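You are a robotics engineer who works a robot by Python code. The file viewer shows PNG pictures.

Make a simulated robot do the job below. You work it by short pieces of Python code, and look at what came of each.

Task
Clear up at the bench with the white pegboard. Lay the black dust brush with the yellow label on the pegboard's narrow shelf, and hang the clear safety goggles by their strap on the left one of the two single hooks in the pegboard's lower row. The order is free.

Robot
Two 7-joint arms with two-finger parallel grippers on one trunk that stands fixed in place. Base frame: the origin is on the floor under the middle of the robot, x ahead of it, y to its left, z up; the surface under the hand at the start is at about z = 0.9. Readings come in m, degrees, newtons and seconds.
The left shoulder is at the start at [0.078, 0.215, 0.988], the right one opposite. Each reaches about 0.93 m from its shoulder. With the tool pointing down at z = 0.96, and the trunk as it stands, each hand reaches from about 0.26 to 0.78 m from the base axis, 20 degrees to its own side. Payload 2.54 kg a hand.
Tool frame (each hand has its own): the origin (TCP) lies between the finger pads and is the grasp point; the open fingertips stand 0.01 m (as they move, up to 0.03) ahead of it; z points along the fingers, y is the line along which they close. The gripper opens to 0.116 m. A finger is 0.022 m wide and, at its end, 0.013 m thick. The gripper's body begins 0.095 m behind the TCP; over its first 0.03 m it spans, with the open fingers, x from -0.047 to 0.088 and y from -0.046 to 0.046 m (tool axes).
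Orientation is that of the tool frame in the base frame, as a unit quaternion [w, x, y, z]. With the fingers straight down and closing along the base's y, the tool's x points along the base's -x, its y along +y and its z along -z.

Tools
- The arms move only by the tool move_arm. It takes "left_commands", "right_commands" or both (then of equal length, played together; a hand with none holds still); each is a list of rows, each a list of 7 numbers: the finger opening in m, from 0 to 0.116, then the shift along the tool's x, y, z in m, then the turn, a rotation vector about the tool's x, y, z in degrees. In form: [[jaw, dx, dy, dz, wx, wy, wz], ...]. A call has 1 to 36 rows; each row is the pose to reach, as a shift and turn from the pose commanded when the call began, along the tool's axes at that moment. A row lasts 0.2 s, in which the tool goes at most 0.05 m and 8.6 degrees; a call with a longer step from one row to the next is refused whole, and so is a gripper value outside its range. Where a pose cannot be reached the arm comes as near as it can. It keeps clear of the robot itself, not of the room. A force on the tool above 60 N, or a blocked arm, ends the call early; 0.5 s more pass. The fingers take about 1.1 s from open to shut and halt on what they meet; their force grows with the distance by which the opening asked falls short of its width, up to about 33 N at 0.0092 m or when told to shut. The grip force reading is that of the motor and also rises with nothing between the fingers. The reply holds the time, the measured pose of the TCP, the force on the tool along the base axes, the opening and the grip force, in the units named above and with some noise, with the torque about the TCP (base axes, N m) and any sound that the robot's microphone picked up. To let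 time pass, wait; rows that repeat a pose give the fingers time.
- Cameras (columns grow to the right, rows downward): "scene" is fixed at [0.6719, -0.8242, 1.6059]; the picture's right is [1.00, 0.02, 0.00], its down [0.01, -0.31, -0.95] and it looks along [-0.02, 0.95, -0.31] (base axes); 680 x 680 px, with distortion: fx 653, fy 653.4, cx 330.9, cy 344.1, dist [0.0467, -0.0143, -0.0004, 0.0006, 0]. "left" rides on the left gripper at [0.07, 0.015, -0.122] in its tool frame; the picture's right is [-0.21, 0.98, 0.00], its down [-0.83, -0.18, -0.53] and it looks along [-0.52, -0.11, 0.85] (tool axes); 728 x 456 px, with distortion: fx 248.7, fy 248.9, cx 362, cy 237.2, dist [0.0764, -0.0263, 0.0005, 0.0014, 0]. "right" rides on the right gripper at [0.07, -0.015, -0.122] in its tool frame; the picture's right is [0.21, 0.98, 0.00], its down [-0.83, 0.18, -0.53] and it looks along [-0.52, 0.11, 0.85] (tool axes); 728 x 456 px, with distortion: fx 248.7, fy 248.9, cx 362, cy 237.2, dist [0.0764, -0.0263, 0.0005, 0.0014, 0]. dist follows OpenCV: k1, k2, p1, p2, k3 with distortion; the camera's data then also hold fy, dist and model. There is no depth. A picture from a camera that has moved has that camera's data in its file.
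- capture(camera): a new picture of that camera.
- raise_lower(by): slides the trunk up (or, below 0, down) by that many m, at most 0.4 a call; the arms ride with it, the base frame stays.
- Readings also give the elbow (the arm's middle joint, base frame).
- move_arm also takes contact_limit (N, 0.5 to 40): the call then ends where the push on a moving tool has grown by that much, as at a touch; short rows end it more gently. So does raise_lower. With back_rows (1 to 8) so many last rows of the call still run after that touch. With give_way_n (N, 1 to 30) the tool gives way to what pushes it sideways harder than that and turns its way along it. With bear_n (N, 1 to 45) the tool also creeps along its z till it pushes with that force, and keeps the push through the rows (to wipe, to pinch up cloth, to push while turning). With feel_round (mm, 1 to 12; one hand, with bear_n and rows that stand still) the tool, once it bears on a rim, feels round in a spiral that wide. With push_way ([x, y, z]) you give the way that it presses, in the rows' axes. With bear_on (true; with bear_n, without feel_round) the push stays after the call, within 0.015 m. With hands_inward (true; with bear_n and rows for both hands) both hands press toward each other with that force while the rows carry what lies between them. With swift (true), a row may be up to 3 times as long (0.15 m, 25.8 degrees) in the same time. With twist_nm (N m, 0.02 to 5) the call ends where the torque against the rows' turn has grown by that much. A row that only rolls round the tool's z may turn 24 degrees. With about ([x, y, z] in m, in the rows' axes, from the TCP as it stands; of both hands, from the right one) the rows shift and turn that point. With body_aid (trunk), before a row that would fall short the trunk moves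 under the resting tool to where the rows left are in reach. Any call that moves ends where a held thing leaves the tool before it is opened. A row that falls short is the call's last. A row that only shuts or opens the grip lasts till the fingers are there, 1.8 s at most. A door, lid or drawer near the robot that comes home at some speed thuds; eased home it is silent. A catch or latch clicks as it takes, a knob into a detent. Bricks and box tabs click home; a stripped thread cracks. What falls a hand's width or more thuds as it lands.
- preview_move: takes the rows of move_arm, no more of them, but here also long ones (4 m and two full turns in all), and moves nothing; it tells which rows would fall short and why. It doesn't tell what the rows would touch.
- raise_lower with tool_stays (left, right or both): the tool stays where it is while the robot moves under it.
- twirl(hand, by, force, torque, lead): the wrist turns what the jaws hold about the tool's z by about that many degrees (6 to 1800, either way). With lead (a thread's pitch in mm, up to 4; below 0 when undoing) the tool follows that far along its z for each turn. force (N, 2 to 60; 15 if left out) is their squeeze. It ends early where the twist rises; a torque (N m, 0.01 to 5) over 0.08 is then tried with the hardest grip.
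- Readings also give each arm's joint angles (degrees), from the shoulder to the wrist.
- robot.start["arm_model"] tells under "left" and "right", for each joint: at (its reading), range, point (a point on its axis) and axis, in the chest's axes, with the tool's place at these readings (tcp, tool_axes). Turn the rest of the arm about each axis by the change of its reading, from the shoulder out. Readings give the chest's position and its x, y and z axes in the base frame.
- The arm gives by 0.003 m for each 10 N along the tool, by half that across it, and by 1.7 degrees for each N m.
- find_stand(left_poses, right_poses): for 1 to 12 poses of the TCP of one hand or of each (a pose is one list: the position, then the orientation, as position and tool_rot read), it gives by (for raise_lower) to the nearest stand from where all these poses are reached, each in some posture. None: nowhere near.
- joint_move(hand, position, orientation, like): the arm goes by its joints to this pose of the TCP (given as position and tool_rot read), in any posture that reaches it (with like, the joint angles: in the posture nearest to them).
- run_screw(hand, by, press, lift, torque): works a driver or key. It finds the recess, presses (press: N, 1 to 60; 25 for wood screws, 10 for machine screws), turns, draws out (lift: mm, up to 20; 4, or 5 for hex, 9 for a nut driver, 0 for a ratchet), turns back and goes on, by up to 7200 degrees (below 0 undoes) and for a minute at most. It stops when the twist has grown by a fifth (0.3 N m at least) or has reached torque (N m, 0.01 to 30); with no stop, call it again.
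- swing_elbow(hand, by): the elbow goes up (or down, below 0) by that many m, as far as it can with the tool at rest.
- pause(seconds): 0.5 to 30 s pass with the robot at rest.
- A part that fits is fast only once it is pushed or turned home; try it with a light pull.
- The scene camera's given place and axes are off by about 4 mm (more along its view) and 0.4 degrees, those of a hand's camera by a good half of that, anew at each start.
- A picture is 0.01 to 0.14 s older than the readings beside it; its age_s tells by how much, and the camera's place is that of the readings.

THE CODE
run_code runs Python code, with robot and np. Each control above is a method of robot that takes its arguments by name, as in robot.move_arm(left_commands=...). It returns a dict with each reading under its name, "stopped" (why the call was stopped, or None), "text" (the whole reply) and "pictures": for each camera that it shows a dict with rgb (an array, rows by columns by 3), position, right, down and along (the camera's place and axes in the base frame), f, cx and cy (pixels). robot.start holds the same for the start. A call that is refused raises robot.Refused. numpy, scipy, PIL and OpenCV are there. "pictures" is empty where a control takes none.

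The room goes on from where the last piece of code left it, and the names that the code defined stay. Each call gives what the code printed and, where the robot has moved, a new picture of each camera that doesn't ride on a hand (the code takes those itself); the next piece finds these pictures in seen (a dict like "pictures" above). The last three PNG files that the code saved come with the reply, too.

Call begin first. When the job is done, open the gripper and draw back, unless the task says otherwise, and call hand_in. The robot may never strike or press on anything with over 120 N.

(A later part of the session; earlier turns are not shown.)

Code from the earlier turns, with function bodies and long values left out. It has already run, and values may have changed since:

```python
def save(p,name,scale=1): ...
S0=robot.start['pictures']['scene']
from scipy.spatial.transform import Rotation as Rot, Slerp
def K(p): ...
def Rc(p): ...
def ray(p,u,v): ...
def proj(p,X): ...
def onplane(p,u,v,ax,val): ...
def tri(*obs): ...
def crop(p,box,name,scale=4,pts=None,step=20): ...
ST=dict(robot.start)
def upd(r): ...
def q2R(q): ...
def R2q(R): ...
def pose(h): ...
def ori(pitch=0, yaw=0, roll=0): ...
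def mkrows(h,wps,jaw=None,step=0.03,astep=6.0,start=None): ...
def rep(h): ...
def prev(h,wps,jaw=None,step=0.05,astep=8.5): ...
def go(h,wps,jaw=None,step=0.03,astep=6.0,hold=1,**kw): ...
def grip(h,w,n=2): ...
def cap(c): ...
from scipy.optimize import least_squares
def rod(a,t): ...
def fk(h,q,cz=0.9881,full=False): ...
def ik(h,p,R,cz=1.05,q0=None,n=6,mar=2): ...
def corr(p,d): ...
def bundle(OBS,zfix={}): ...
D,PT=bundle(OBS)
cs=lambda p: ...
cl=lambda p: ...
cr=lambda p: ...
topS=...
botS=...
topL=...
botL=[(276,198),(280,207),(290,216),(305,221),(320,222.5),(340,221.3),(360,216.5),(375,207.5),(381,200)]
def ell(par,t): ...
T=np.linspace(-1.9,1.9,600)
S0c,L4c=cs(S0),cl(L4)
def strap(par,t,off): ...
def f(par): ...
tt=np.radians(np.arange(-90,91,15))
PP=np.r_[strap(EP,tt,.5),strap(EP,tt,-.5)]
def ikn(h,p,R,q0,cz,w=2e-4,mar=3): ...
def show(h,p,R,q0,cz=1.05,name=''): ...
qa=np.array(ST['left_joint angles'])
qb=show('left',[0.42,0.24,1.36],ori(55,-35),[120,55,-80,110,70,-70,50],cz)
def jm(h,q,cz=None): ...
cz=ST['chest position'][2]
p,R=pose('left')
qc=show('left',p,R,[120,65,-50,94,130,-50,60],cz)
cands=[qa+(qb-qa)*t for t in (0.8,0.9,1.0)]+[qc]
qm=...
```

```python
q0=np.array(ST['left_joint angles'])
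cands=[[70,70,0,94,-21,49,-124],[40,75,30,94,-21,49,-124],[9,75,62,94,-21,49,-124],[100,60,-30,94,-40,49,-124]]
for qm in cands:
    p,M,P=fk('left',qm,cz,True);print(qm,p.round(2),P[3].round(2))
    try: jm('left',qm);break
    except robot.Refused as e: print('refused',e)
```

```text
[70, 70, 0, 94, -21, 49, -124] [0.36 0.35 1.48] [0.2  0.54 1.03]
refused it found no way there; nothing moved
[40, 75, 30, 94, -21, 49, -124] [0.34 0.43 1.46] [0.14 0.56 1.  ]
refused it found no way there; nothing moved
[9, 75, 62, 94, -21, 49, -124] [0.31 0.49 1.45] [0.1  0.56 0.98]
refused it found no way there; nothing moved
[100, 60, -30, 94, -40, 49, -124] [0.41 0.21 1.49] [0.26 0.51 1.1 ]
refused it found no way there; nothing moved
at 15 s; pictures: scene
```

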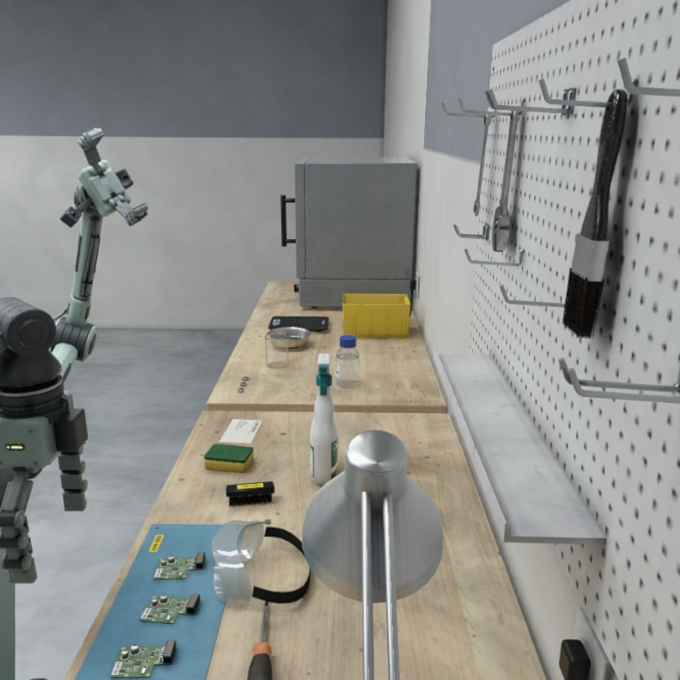

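```python
rows=mkrows('left',[([0.55,0.25,1.40],ori(90,-10)),([0.88,0.195,1.36],ori(105))],step=0.05,astep=8.5)
print(robot.preview_move(left_commands=rows)['text'])
for name,p,R in [('hang105',[0.88,0.195,1.36],ori(105)),('hang90',[0.88,0.195,1.36],ori(90)),('pre105',[0.82,0.195,1.39],ori(105)),('pre90',[0.82,0.195,1.39],ori(90)),('shelf65',[0.87,0.2,1.26],ori(65)),('shelf75',[0.87,0.2,1.26],ori(75)),('shelf65u',[0.87,0.2,1.26],ori(65,0,180)),('shelf75u',[0.87,0.2,1.26],ori(75,0,180))]:
    print(name, robot.find_stand(left_poses=[list(p)+R2q(R)])['text'])
for name,p,R in [('shelf60u',[0.87,-0.1,1.26],ori(60,0,180)),('shelf65u',[0.87,-0.1,1.26],ori(65,0,180)),('shelf70u',[0.87,-0.1,1.26],ori(70,0,180)),('shelf75u',[0.87,-0.1,1.26],ori(75,0,180))]:
    print(name, robot.find_stand(right_poses=[list(p)+R2q(R)])['text'])
```

```text
left hand would fall short: row 18 (row 18: joint 2 at its end (1 is at the shoulder); short by 0.043 m and 2.0 degrees; another posture of the arm reaches the last pose; with body_aid the robot looks for a place from which the rows are in reach)
hang105 by: 0.0
hang90 by: 0.0
pre105 by: 0.0
pre90 by: 0.0
shelf65 by: None
shelf75 by: 0.0
shelf65u by: None
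shelf75u by: 0.0
shelf60u by: None
shelf65u by: None
shelf70u by: 0.0
shelf75u by: 0.0
at 15 s; pictures: scene
```

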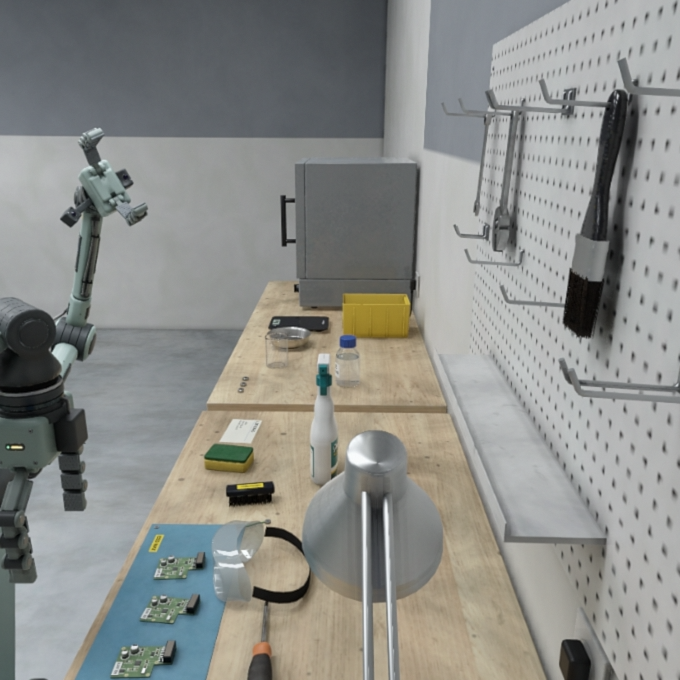

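```python
upd(robot.swing_elbow(hand='left',by=-0.12));rep('left')
```

```text
left t 17.0 stop: None | p [0.3011 0.2697 1.5336] z [ 0.494 -0.826  0.27 ] y [ 0.469 -0.008 -0.883] F [-0.1, 0.7, 0.3] T [-0.01, -0.01, 0.01] w 0.116 g 0.0 
   J [-30.3, 104.5, 109.3, 94.0, -37.8, 54.1, -112.4] elbow [0.1256, 0.5515, 1.1421] chest 1.0494
   >> left hand out of reach, approached as far as the arm can: row 1
at 17 s; pictures: scene
```

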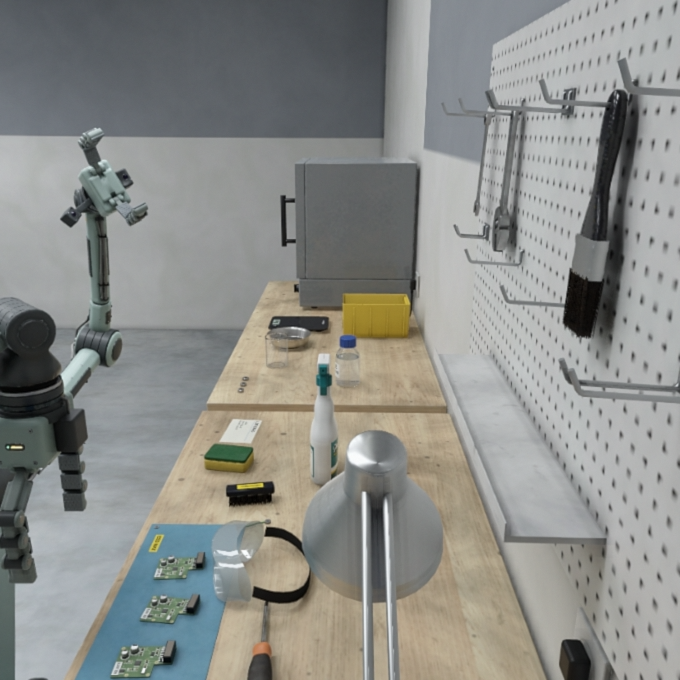

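```python
cz=ST['chest position'][2]
c=[]
c.append(show('left',[0.40,0.2,1.15],ori(0),[105,45,-85,100,95,-105,56],cz))
c.append(show('left',[0.40,0.2,1.15],ori(0),[105,45,-85,100,-85,105,-124],cz))
c.append(show('left',[0.55,0.25,1.35],ori(90),[100,45,-70,110,20,-60,56],cz))
c.append(show('left',[0.55,0.25,1.35],ori(90),[120,45,-90,110,-140,60,-110],cz))
for qm in c:
    try: jm('left',qm);break
    except robot.Refused as e: print('refused',e)
```

```text
0.0 [ 142.   48.  -98.  102.  132. -112.   60.] elbow [0.232 0.461 1.245]
 0.0 [ 142.   48.  -98.  102.  -48.  112. -120.] elbow [0.232 0.461 1.245]
 0.0 [114.  59. -57. 119.  51. -81.  53.] elbow [0.249 0.508 1.137]
 0.0 [ 134.   63.  -81.  119. -124.   72. -120.] elbow [0.201 0.518 1.174]
refused it found no way there; nothing moved
refused it found no way there; nothing moved
refused it found no way there; nothing moved
refused it found no way there; nothing moved
at 17 s; pictures: scene
```

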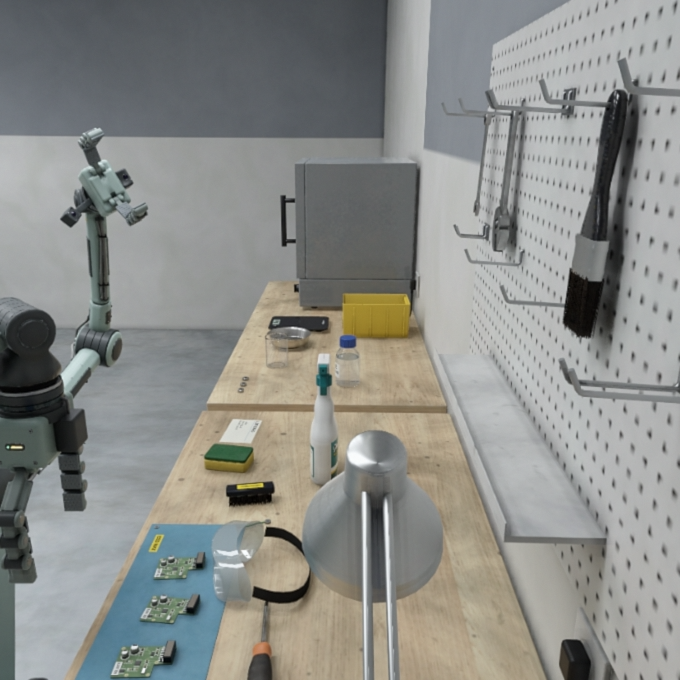

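```python
def jpath(h,qs,n=10):
    cz=ST['chest position'][2];q=np.array(ST[h+'_joint angles'],float);w=[]
    for qn in qs:
        qn=np.array(qn,float)
        for t in np.linspace(0,1,n+1)[1:]:
            p,M=fk(h,q+(qn-q)*t,cz);w.append((p,Rot.from_matrix(M)))
        q=qn
    return w
q=np.array(ST['left_joint angles']);q1=q.copy();q1[1]=72;q1[0]+=15;q1[2]-=15
w=jpath('left',[q1],12)
print(w[-1][0],fk('left',q1,cz,True)[2][3])
r=prev('left',w)
if 'every row' in r['text']: go('left',w,step=0.045,astep=8)
```

```text
[0.2637 0.545  1.4267] [0.0528 0.5536 0.9637]
12 rows: every row is in reach
left t 19.9 stop: None | p [0.2637 0.5466 1.426 ] z [ 0.638 -0.47   0.609] y [ 0.494 -0.356 -0.793] F [0.7, 0.5, -0.4] T [0.0, 0.03, -0.04] w 0.116 g 0.0 
   J [-31.0, 71.8, 104.6, 93.3, -30.0, 51.4, -117.5] elbow [0.03, 0.5528, 0.9699] chest 1.046
   >> left joints allow a turn about the tool's z of: [60.0, -300.0]
at 20 s; pictures: scene
```

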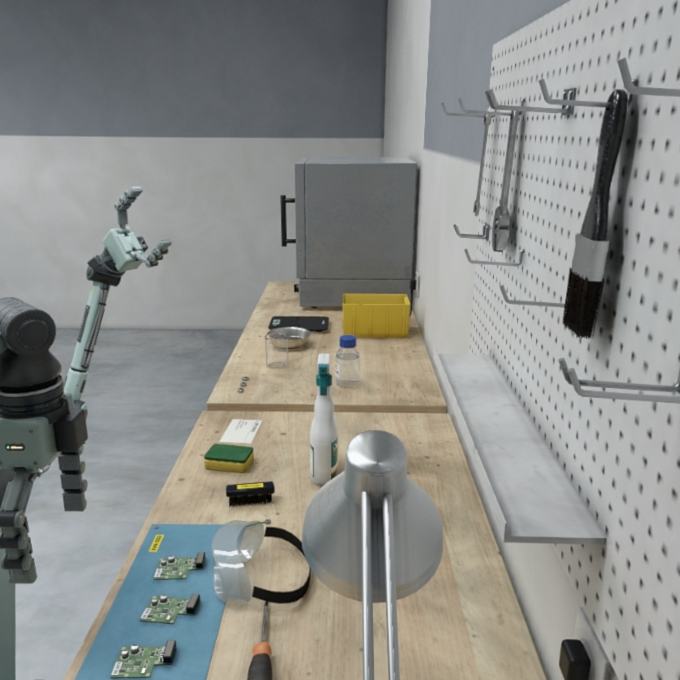

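```python
for qm in ([110,60,-55,100,-30,51,-117],[60,68,5,95,-30,51,-117],[20,70,50,94,-30,51,-117]):
    p,M,P=fk('left',qm,cz,True);print(qm,p.round(2),P[3].round(2))
    try: jm('left',qm);break
    except robot.Refused as e: print('refused',e)
```

```text
[110, 60, -55, 100, -30, 51, -117] [0.43 0.11 1.39] [0.25 0.51 1.12]
left t 25.5 stop: None | p [0.4305 0.1052 1.3847] z [ 0.162 -0.986  0.029] y [ 0.098 -0.013 -0.995] F [-0.4, 0.8, 0.4] T [0.0, 0.0, -0.01] w 0.116 g 0.2 
   J [112.4, 61.4, -59.0, 100.6, -27.0, 49.9, -119.5] elbow [0.242, 0.5142, 1.1282] chest 1.0497
at 26 s; pictures: scene
```

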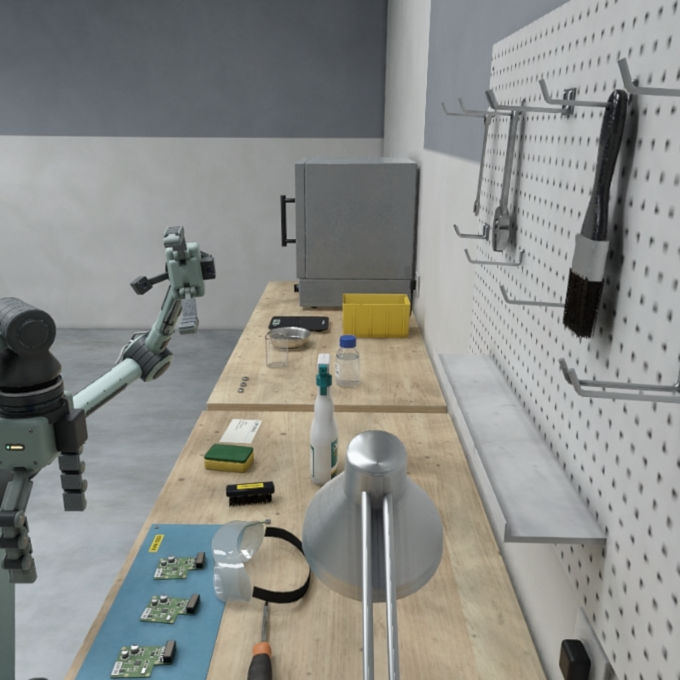

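```python
for qm in ([112,58,-59,100,70,-60,30],[112,60,-59,100,30,-35,-30],[112,60,-59,100,0,-25,-90],[112,60,-59,100,-27,-20,-119]):
    p,M,P=fk('left',qm,cz,True);print(qm,p.round(2),P[3].round(2))
    try: jm('left',qm);break
    except robot.Refused as e: print('refused',e)
```

```text
[112, 58, -59, 100, 70, -60, 30] [0.63 0.25 1.36] [0.26 0.5  1.13]
left t 29.1 stop: None | p [0.6274 0.2465 1.364 ] z [ 0.953 -0.295 -0.068] y [0.297 0.954 0.024] F [-0.4, 0.3, -0.8] T [0.01, -0.02, 0.01] w 0.116 g 0.0 
   J [119.1, 59.8, -68.6, 100.0, 72.6, -56.2, 31.7] elbow [0.2408, 0.511, 1.1523] chest 1.0498
at 29 s; pictures: scene
```

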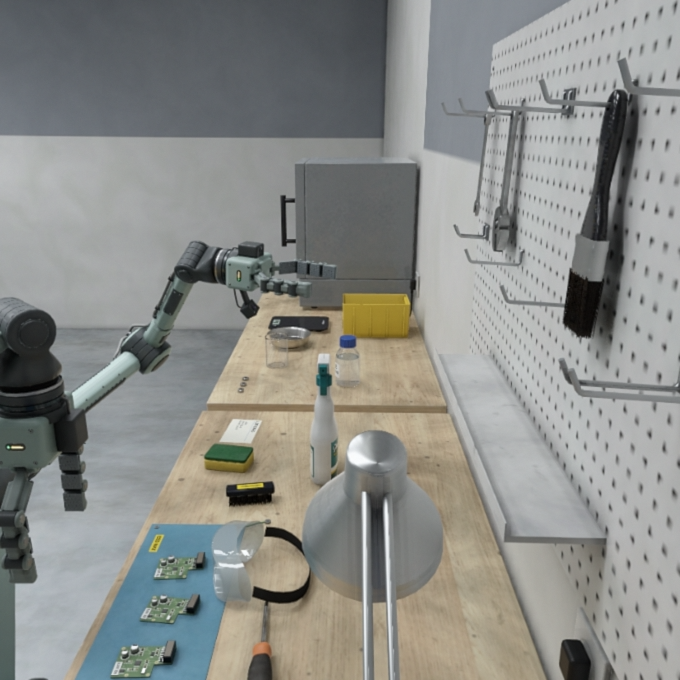

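```python
prev('left',[([0.55,0.17,1.10],ori(10)),([0.56,0.162,0.94],ori(0)),([0.55,0.17,1.10],ori(10)),([0.65,0.19,1.33],ori(90)),([0.80,0.195,1.41],ori(105)),([0.86,0.195,1.41],ori(105)),([0.86,0.195,1.36],ori(105))])
go('left',[([0.54,0.17,1.12],ori(20)),([0.555,0.162,1.03],ori(0))],jaw=0.04,step=0.035)
L5=cap('left');S5=cap('scene');save(L5,'a.png',2);crop(S5,(190,380,350,620),'b.png',4)
```

```text
35 rows: every row is in reach
left t 32.9 stop: None | p [0.5545 0.1621 1.031 ] z [ 0.004 -0.002 -1.   ] y [ 0.     1.    -0.002] F [0.4, 0.4, 0.8] T [0.01, -0.02, 0.0] w 0.0402 g 0.1 
   J [114.1, 37.3, -89.3, 87.7, 109.0, -105.5, 53.2] elbow [0.3428, 0.4082, 1.1688] chest 1.0497
   >> left joints allow a turn about the tool's z of: [220.0, -120.0]
at 33 s; pictures: scene, a.png, b.png
```

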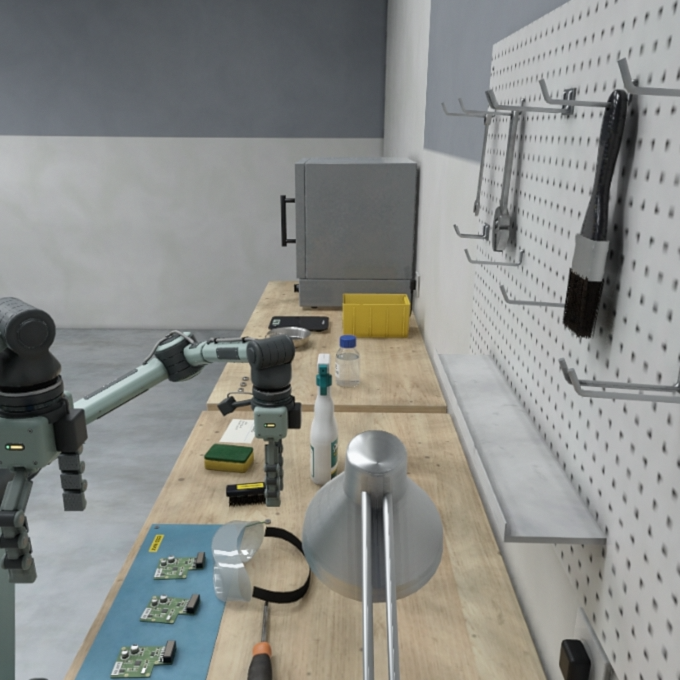

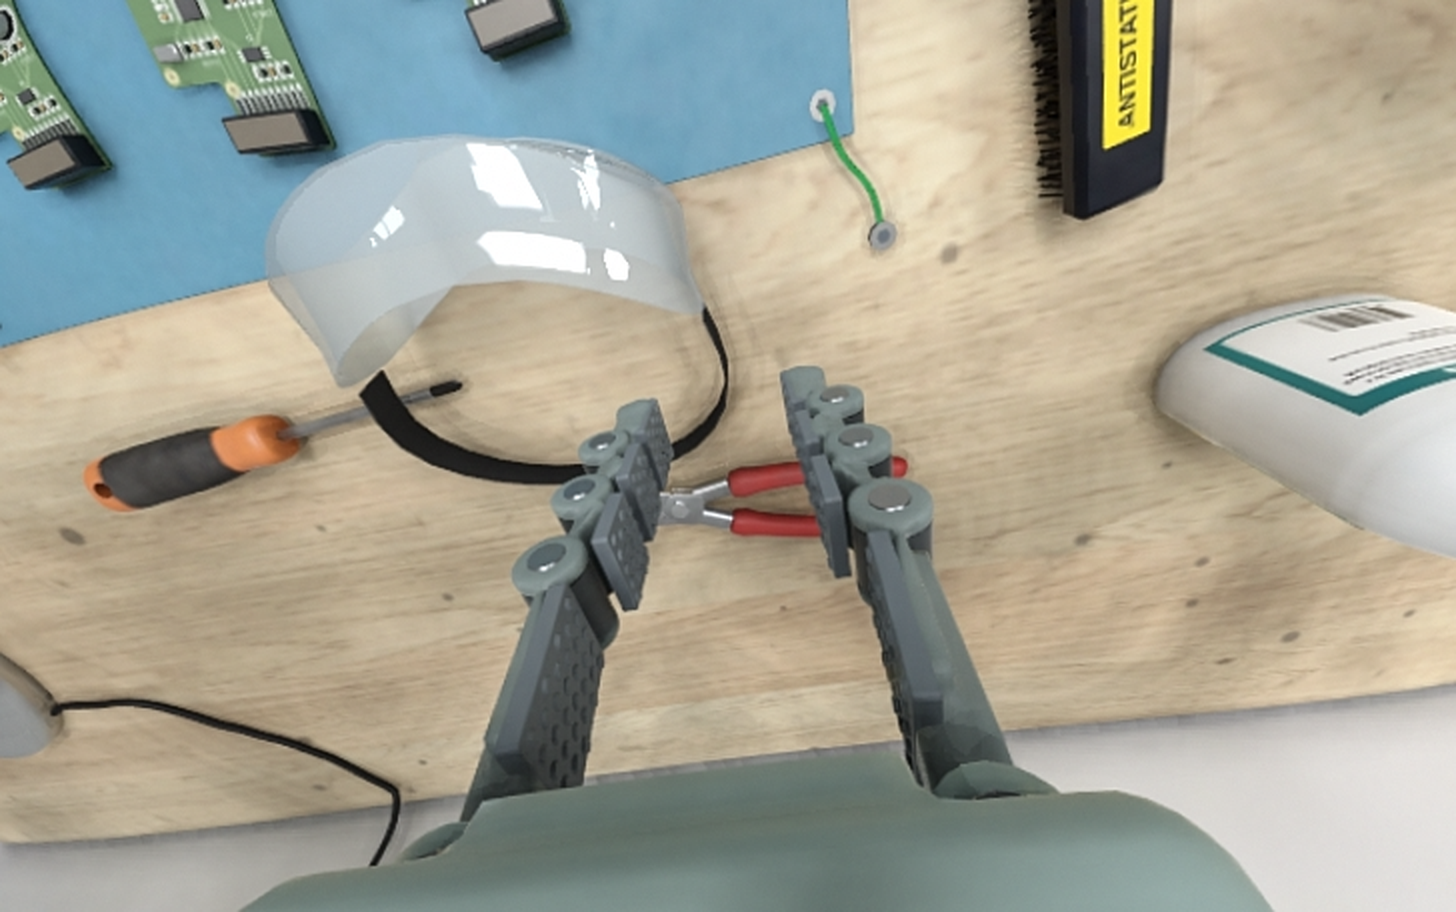

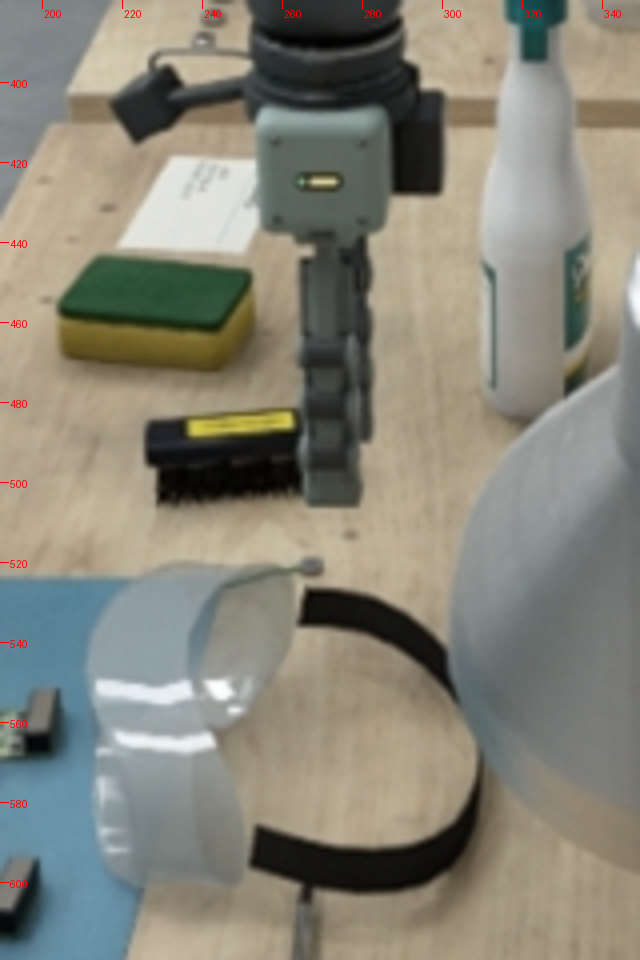

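```python
L5c=cl(L5);S5c=cs(S5);p,R=pose('left')
print('tip near finger (scene)',onplane(S5c,272.5,505.7,1,p[1]-0.031),onplane(S5c,272.5,505.7,1,p[1]-0.025))
print('tip edges in hand cam',onplane(L5c,655/2,399/2,0,p[0]-0.011),onplane(L5c,781/2,371/2,0,p[0]-0.011))
print('stud check',proj(L5c,PT['stud']),(882/2,235/2))
crop(L5,(170,135,380,255),'a.png',6.5,step=10,pts=proj(L5c,PP))
```

```text
tip near finger (scene) [0.5544 0.1311 1.0028] [0.5536 0.1371 0.9991]
tip edges in hand cam [0.5435 0.1393 1.0011] [0.5435 0.1819 0.9986]
stud check [[441.3444 119.4287]] (441.0, 117.5)
at 33 s; pictures: a.png
```

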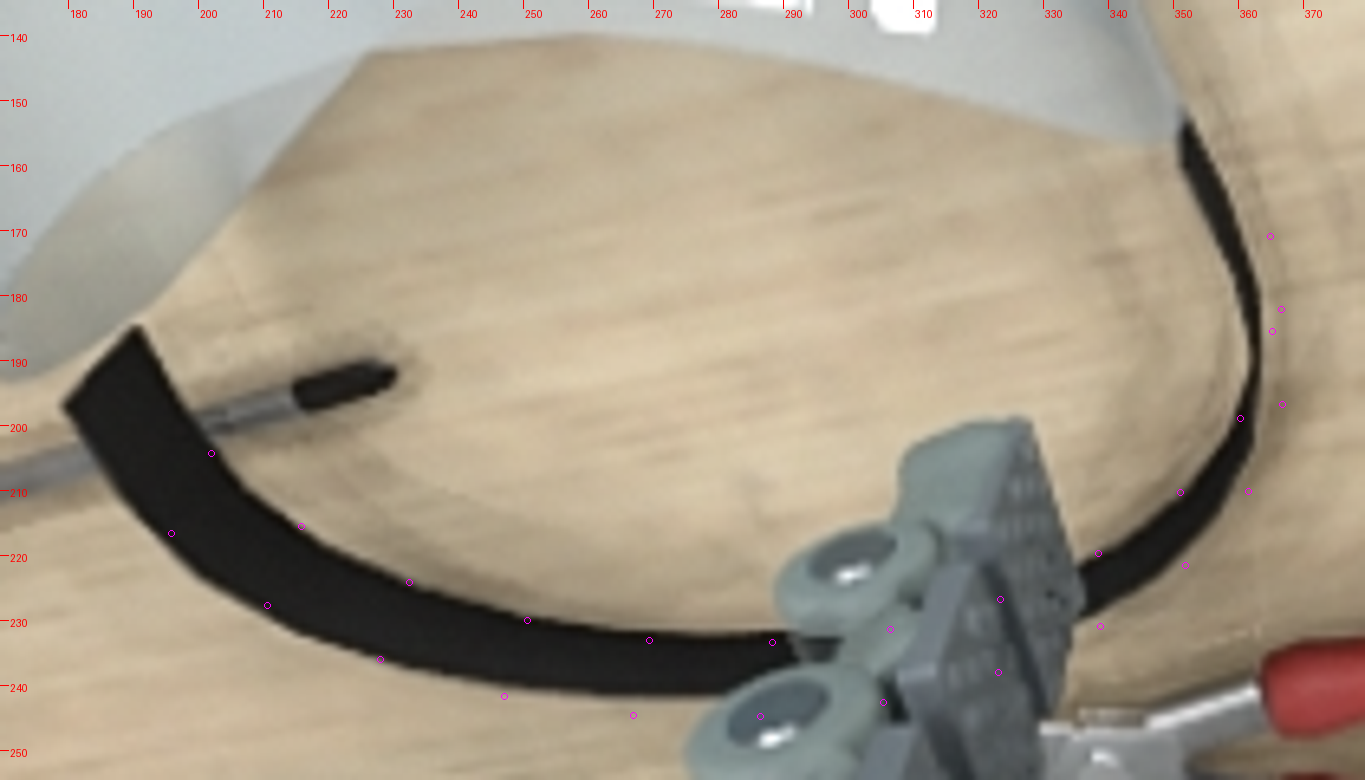

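```python
rt=tri((S0c,253.5,585.7),(L5c,179.5,197));rb=tri((S0c,252,595.5),(L5c,190.5,184.7))
lt=tri((S0c,265.7,526.3),(L5c,351.5,160));lb=tri((S0c,264.3,535.7),(L5c,351.5,152))
print(rt,rb,lt,lb,sep='\n')
top5=[(188,210),(200,223),(215,232),(230,237),(250,240.5),(270,241.7),(337,229),(347,222),(356,214),(362,203)]
bot5=[(197,196),(206,209),(218,218),(232,225),(250,229.7),(270,231.7),(337,221.5),(347,214),(355,206),(360,197)]
def strap(par,t,off):
    c=par[:3];Rm=Rot.from_rotvec(par[3:6]).as_matrix();a,b,w,k=par[6:10]
    rr=1+k*np.sin(2*t)**2
    P=np.c_[a*np.cos(t)*rr,b*np.sin(t)*rr,np.full(len(t),off*w)];return P@Rm.T+c
def f(par):
    r=[]
    for cam,pts,off in((S0c,topS,.5),(S0c,botS,-.5),(L4c,topL,.5),(L4c,botL,-.5),(L5c,top5,.5),(L5c,bot5,-.5)):
        U=proj(cam,strap(par,T,off))
        for u in pts:
            d=np.linalg.norm(U-u,axis=1);i=min(max(d.argmin(),1),len(U)-2);tg=U[i+1]-U[i-1];tg/=np.linalg.norm(tg)
            w=u-U[i];r.append(tg[0]*w[1]-tg[1]*w[0])
    return np.array(r)
s=least_squares(f,[0.545,0.085,0.935,0.01,0.2,0.01,0.075,0.078,0.018,0.01],x_scale=[.01]*3+[.1]*3+[.01]*3+[.1],loss='soft_l1');EP=s.x;print(EP,np.degrees(EP[3:6]),np.abs(s.fun).max(),s.fun.std())
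print(strap(EP,tt,0))
PP=np.r_[strap(EP,tt,.5),strap(EP,tt,-.5)]
crop(L5,(170,135,380,255),'a.png',5,step=10,pts=proj(L5c,PP))
crop(S0,(205,475,320,610),'b.png',6,step=10,pts=proj(S0c,PP))
```

```text
(array([0.538 , 0.0004, 0.947 ]), array([0.0004, 0.0004]))
(array([0.5345, 0.0015, 0.9282]), array([0.0009, 0.0009]))
(array([0.5373, 0.1556, 0.9458]), array([0.0011, 0.0011]))
(array([0.5349, 0.1552, 0.9273]), array([0.0006, 0.0006]))
[ 0.5573  0.0789  0.9313 -0.0133  0.2997 -0.012   0.0626  0.0819  0.0172
  0.0294] [-0.7611 17.1705 -0.6895] 3.225753877353675 1.1478468189628177
[[ 0.5565 -0.003   0.9326]
 [ 0.5721 -0.001   0.9277]
 [ 0.5872  0.006   0.923 ]
 [ 0.6003  0.0187  0.9188]
 [ 0.6099  0.0363  0.9156]
 [ 0.6153  0.0567  0.9137]
 [ 0.6172  0.078   0.9129]
 [ 0.6157  0.0994  0.913 ]
 [ 0.6107  0.12    0.9144]
 [ 0.6015  0.1379  0.917 ]
 [ 0.5886  0.1509  0.9208]
 [ 0.5737  0.1584  0.9253]
 [ 0.5581  0.1608  0.9301]]
at 33 s; pictures: a.png, b.png
```

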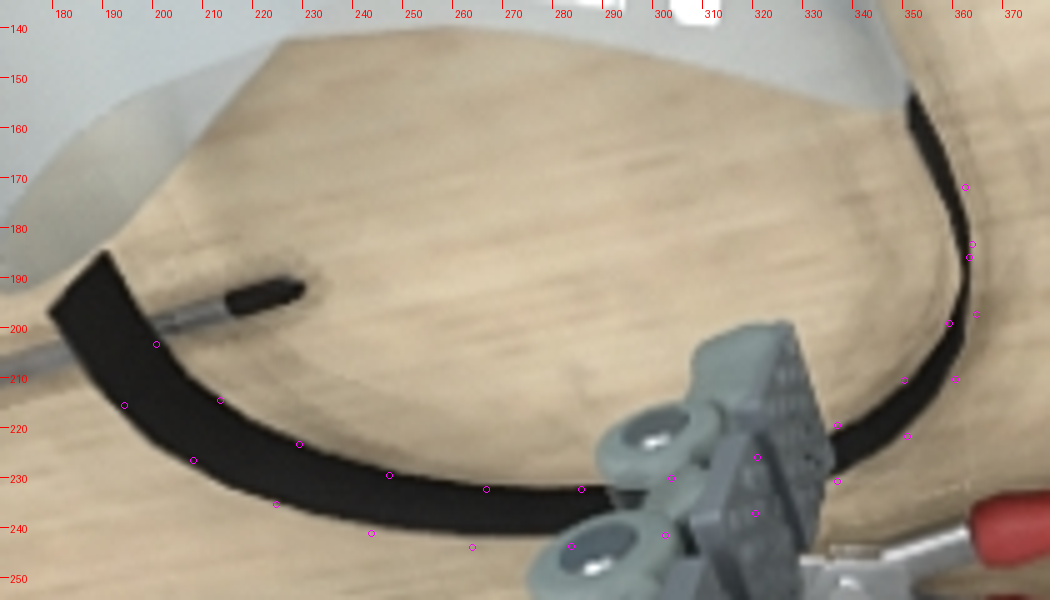

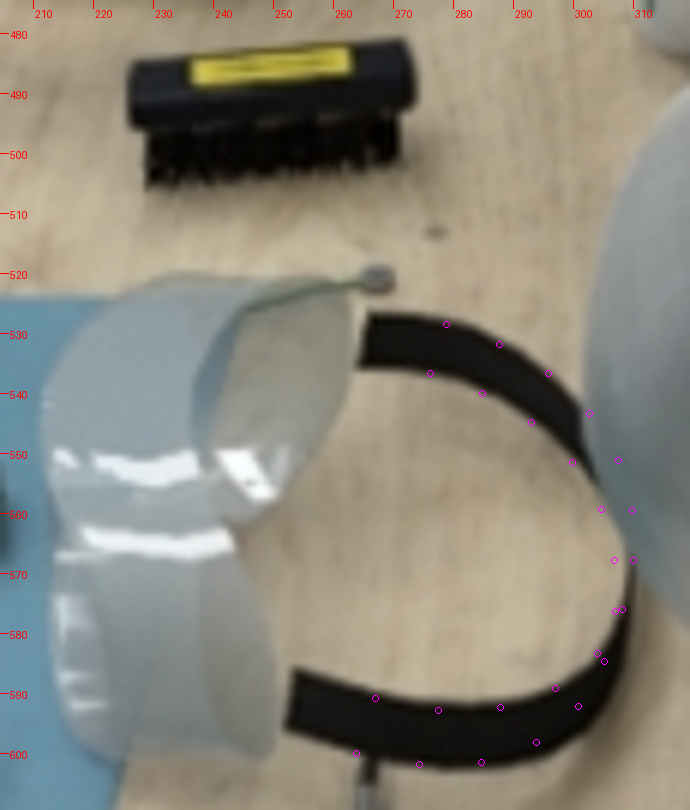

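```python
go('left',[([0.557,0.159,0.99],ori(0))],jaw=0.036)
go('left',[([0.557,0.159,0.945],ori(0))],step=0.01,contact_limit=4)
L6=cap('left');S6=cap('scene');crop(L6,(150,60,560,340),'a.png',3.2);crop(S6,(190,440,350,620),'b.png',5)
```

```text
left t 33.7 stop: None | p [0.5578 0.1593 0.9892] z [ 0.004 -0.002 -1.   ] y [ 0.     1.    -0.002] F [-0.1, 0.5, 0.0] T [0.02, 0.02, -0.01] w 0.0359 g 0.1 
   J [110.2, 38.3, -90.2, 90.7, 106.1, -101.8, 54.1] elbow [0.3465, 0.4133, 1.1474] chest 1.0497
   >> left joints allow a turn about the tool's z of: [220.0, -120.0]
left t 35.8 stop: None | p [0.5578 0.1602 0.9447] z [-0.004  0.006 -1.   ] y [-0.002  1.     0.006] F [-0.3, 0.0, 0.3] T [-0.01, 0.0, -0.01] w 0.0359 g 0.0 
   J [107.7, 39.2, -93.0, 93.4, 104.3, -97.8, 54.8] elbow [0.3499, 0.423, 1.1307] chest 1.046
   >> left joints allow a turn about the tool's z of: [220.0, -120.0]
at 36 s; pictures: scene, a.png, b.png
```

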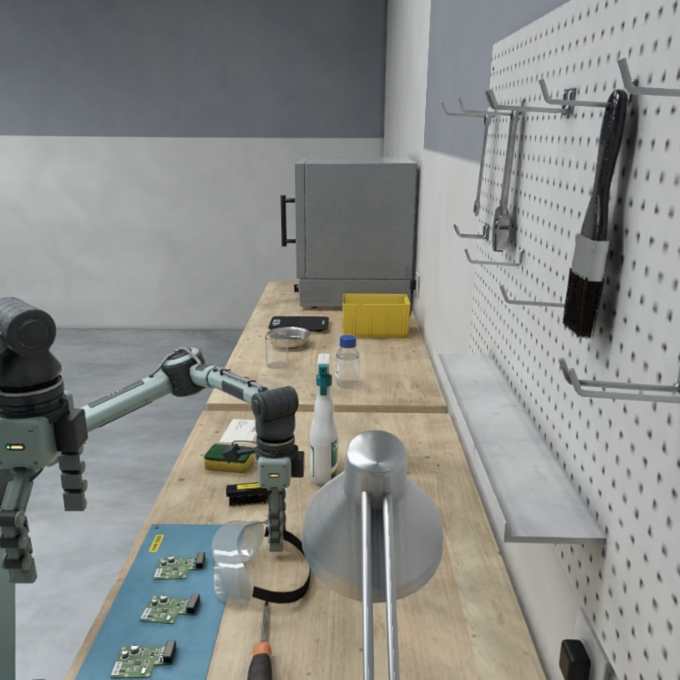

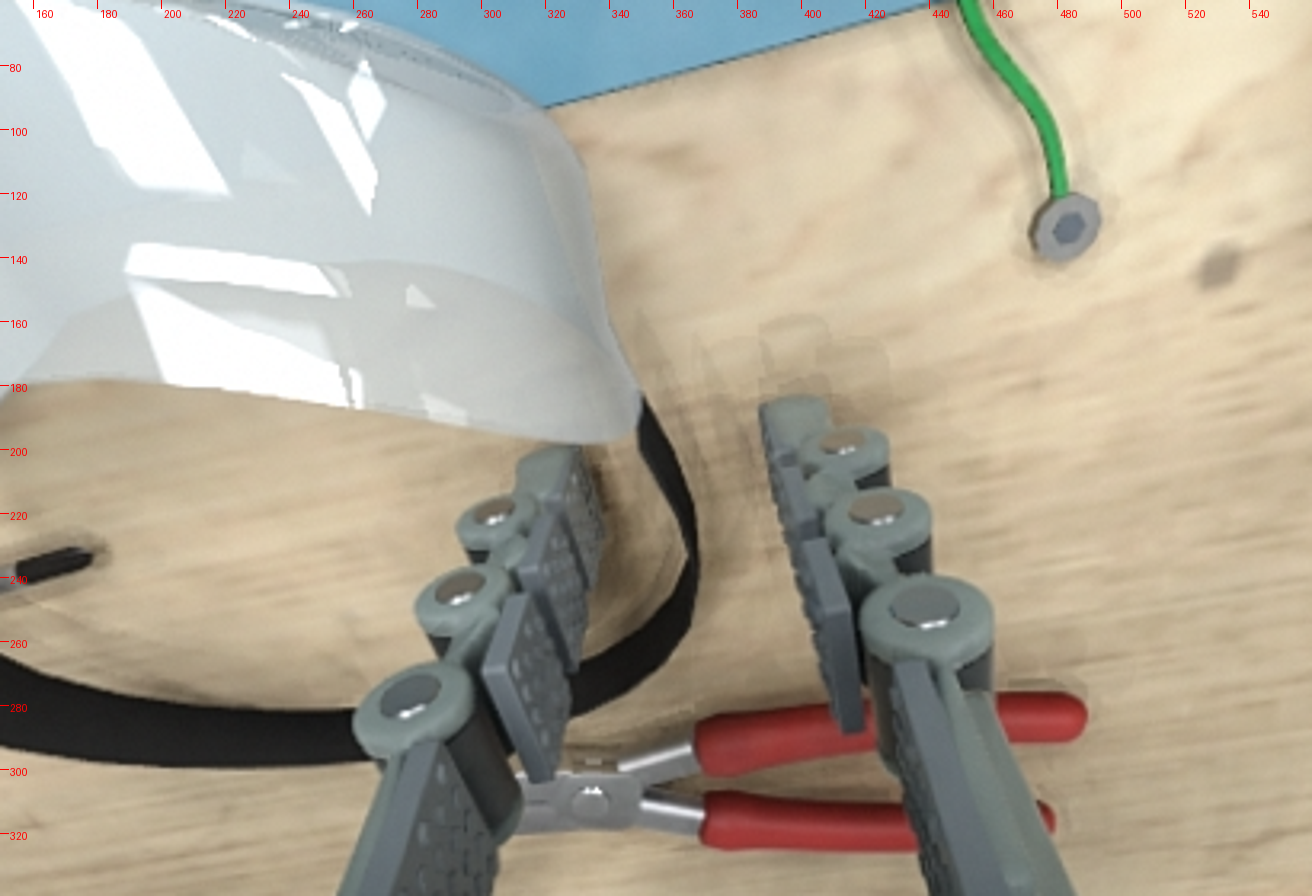

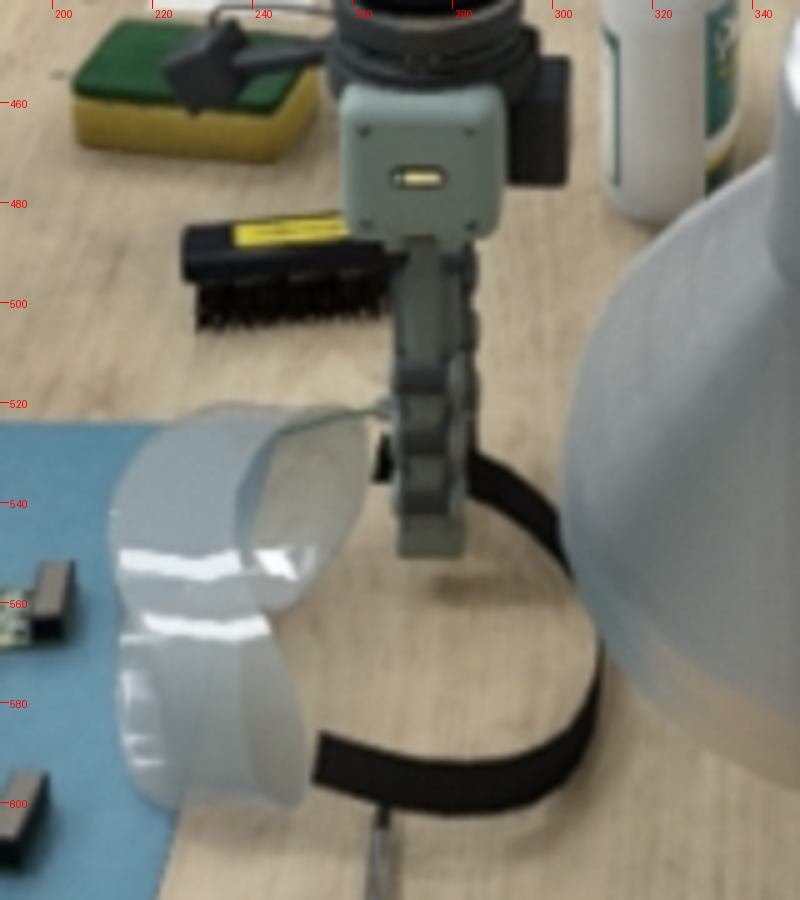

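```python
go('left',[([0.556,0.158,0.9445],ori(0))],jaw=0.016,hold=2)
grip('left',0.0,3)
L7=cap('left');S7=cap('scene');save(L7,'a.png',2);crop(S7,(190,440,350,620),'b.png',5)
```

```text
left t 36.6 stop: None | p [0.5556 0.1571 0.9451] z [-0.006 -0.002 -1.   ] y [-0.002  1.    -0.002] F [0.5, -0.1, -0.7] T [0.0, 0.0, -0.01] w 0.0159 g 0.1 
   J [107.6, 39.5, -92.8, 93.9, 104.5, -97.5, 55.2] elbow [0.3506, 0.4267, 1.1316] chest 1.046
   >> left joints allow a turn about the tool's z of: [230.0, -120.0]
left t 38.0 stop: None | p [0.5555 0.1572 0.9449] z [ 0.006  0.    -1.   ] y [-0.002  1.    -0.   ] F [0.0, 0.1, 0.0] T [0.04, -0.02, -0.04] w 0.0039 g 31.3 
   J [107.7, 39.7, -92.8, 94.4, 104.1, -97.2, 55.4] elbow [0.3493, 0.4246, 1.1301] chest 1.046
   >> left joints allow a turn about the tool's z of: [230.0, -120.0]
at 38 s; pictures: scene, a.png, b.png
```

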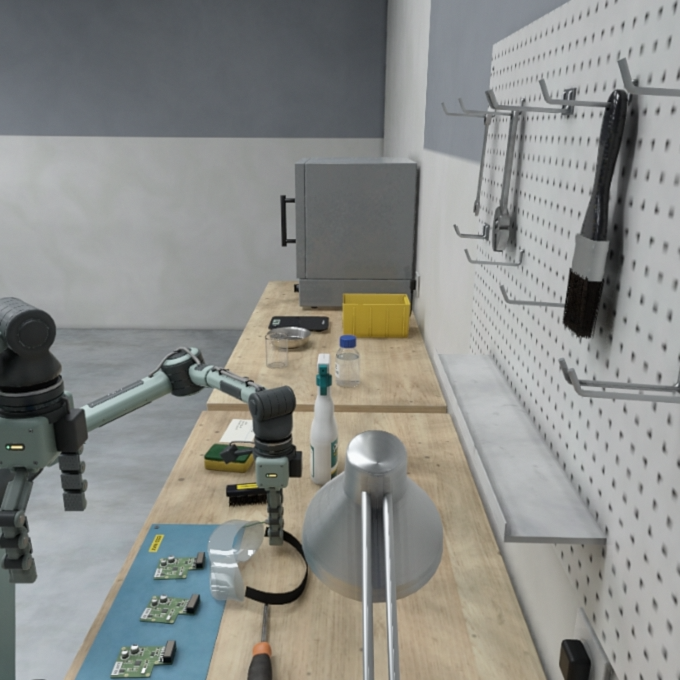

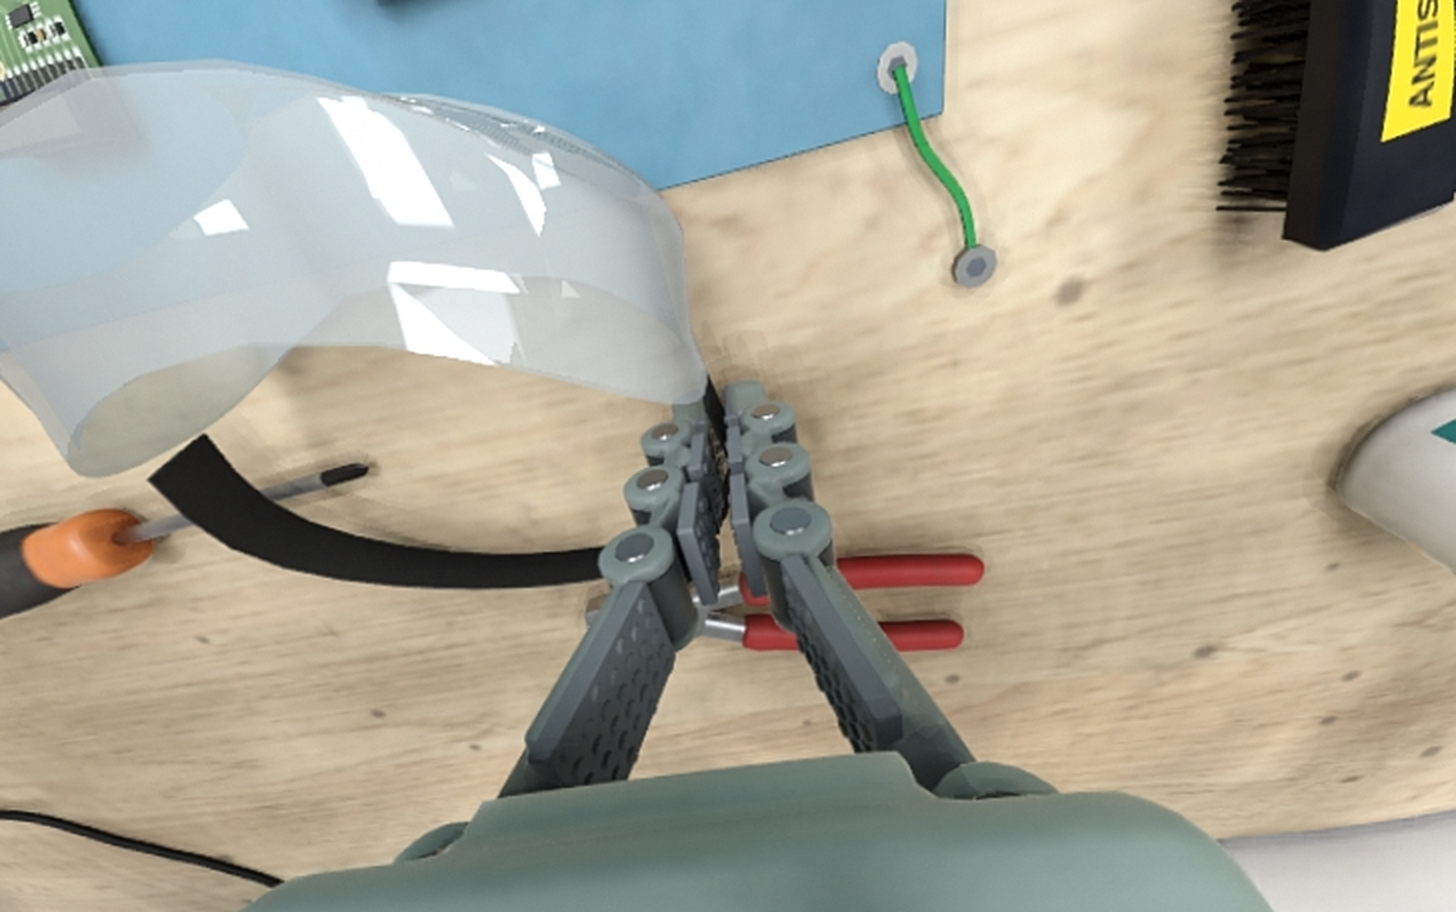

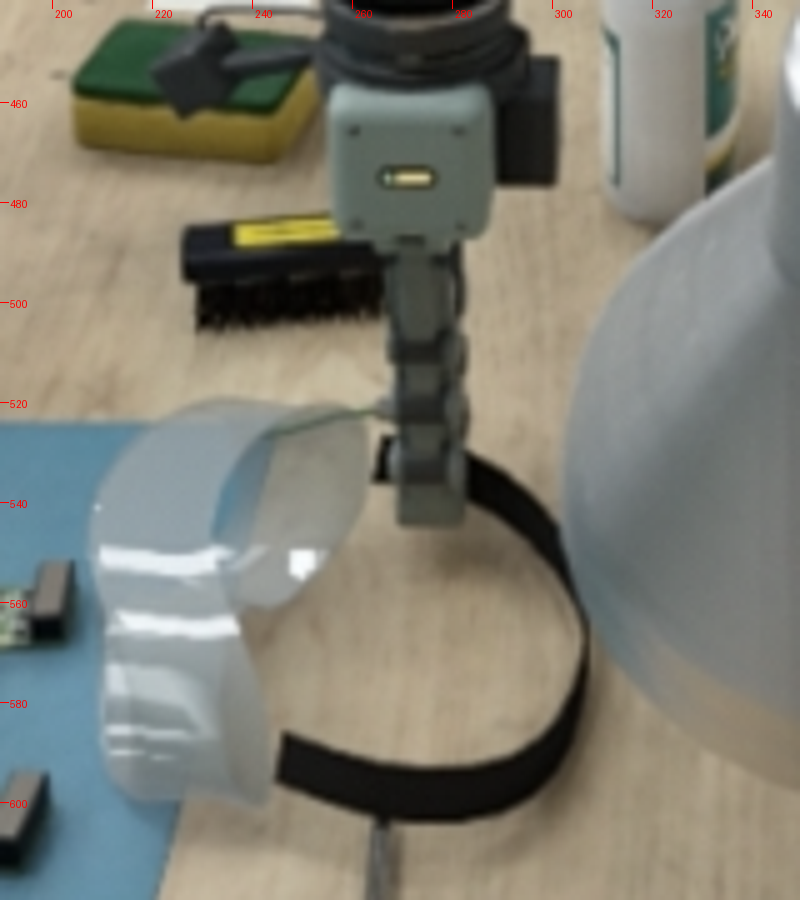

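```python
go('left',[([0.556,0.158,1.015],ori(0))],step=0.012,hold=2)
L8=cap('left');S8=cap('scene');save(L8,'a.png',2);crop(S8,(180,420,340,620),'b.png',5)
```

```text
left t 39.7 stop: None | p [0.5553 0.1581 1.0151] z [-0.002  0.004 -1.   ] y [0.006 1.    0.004] F [0.7, 0.4, -1.3] T [0.05, -0.02, 0.0] w 0.0039 g 30.7 
   J [112.9, 37.1, -90.0, 88.5, 108.4, -104.2, 53.3] elbow [0.3465, 0.4104, 1.1624] chest 1.0481
   >> left joints allow a turn about the tool's z of: [220.0, -120.0]
at 40 s; pictures: scene, a.png, b.png
```

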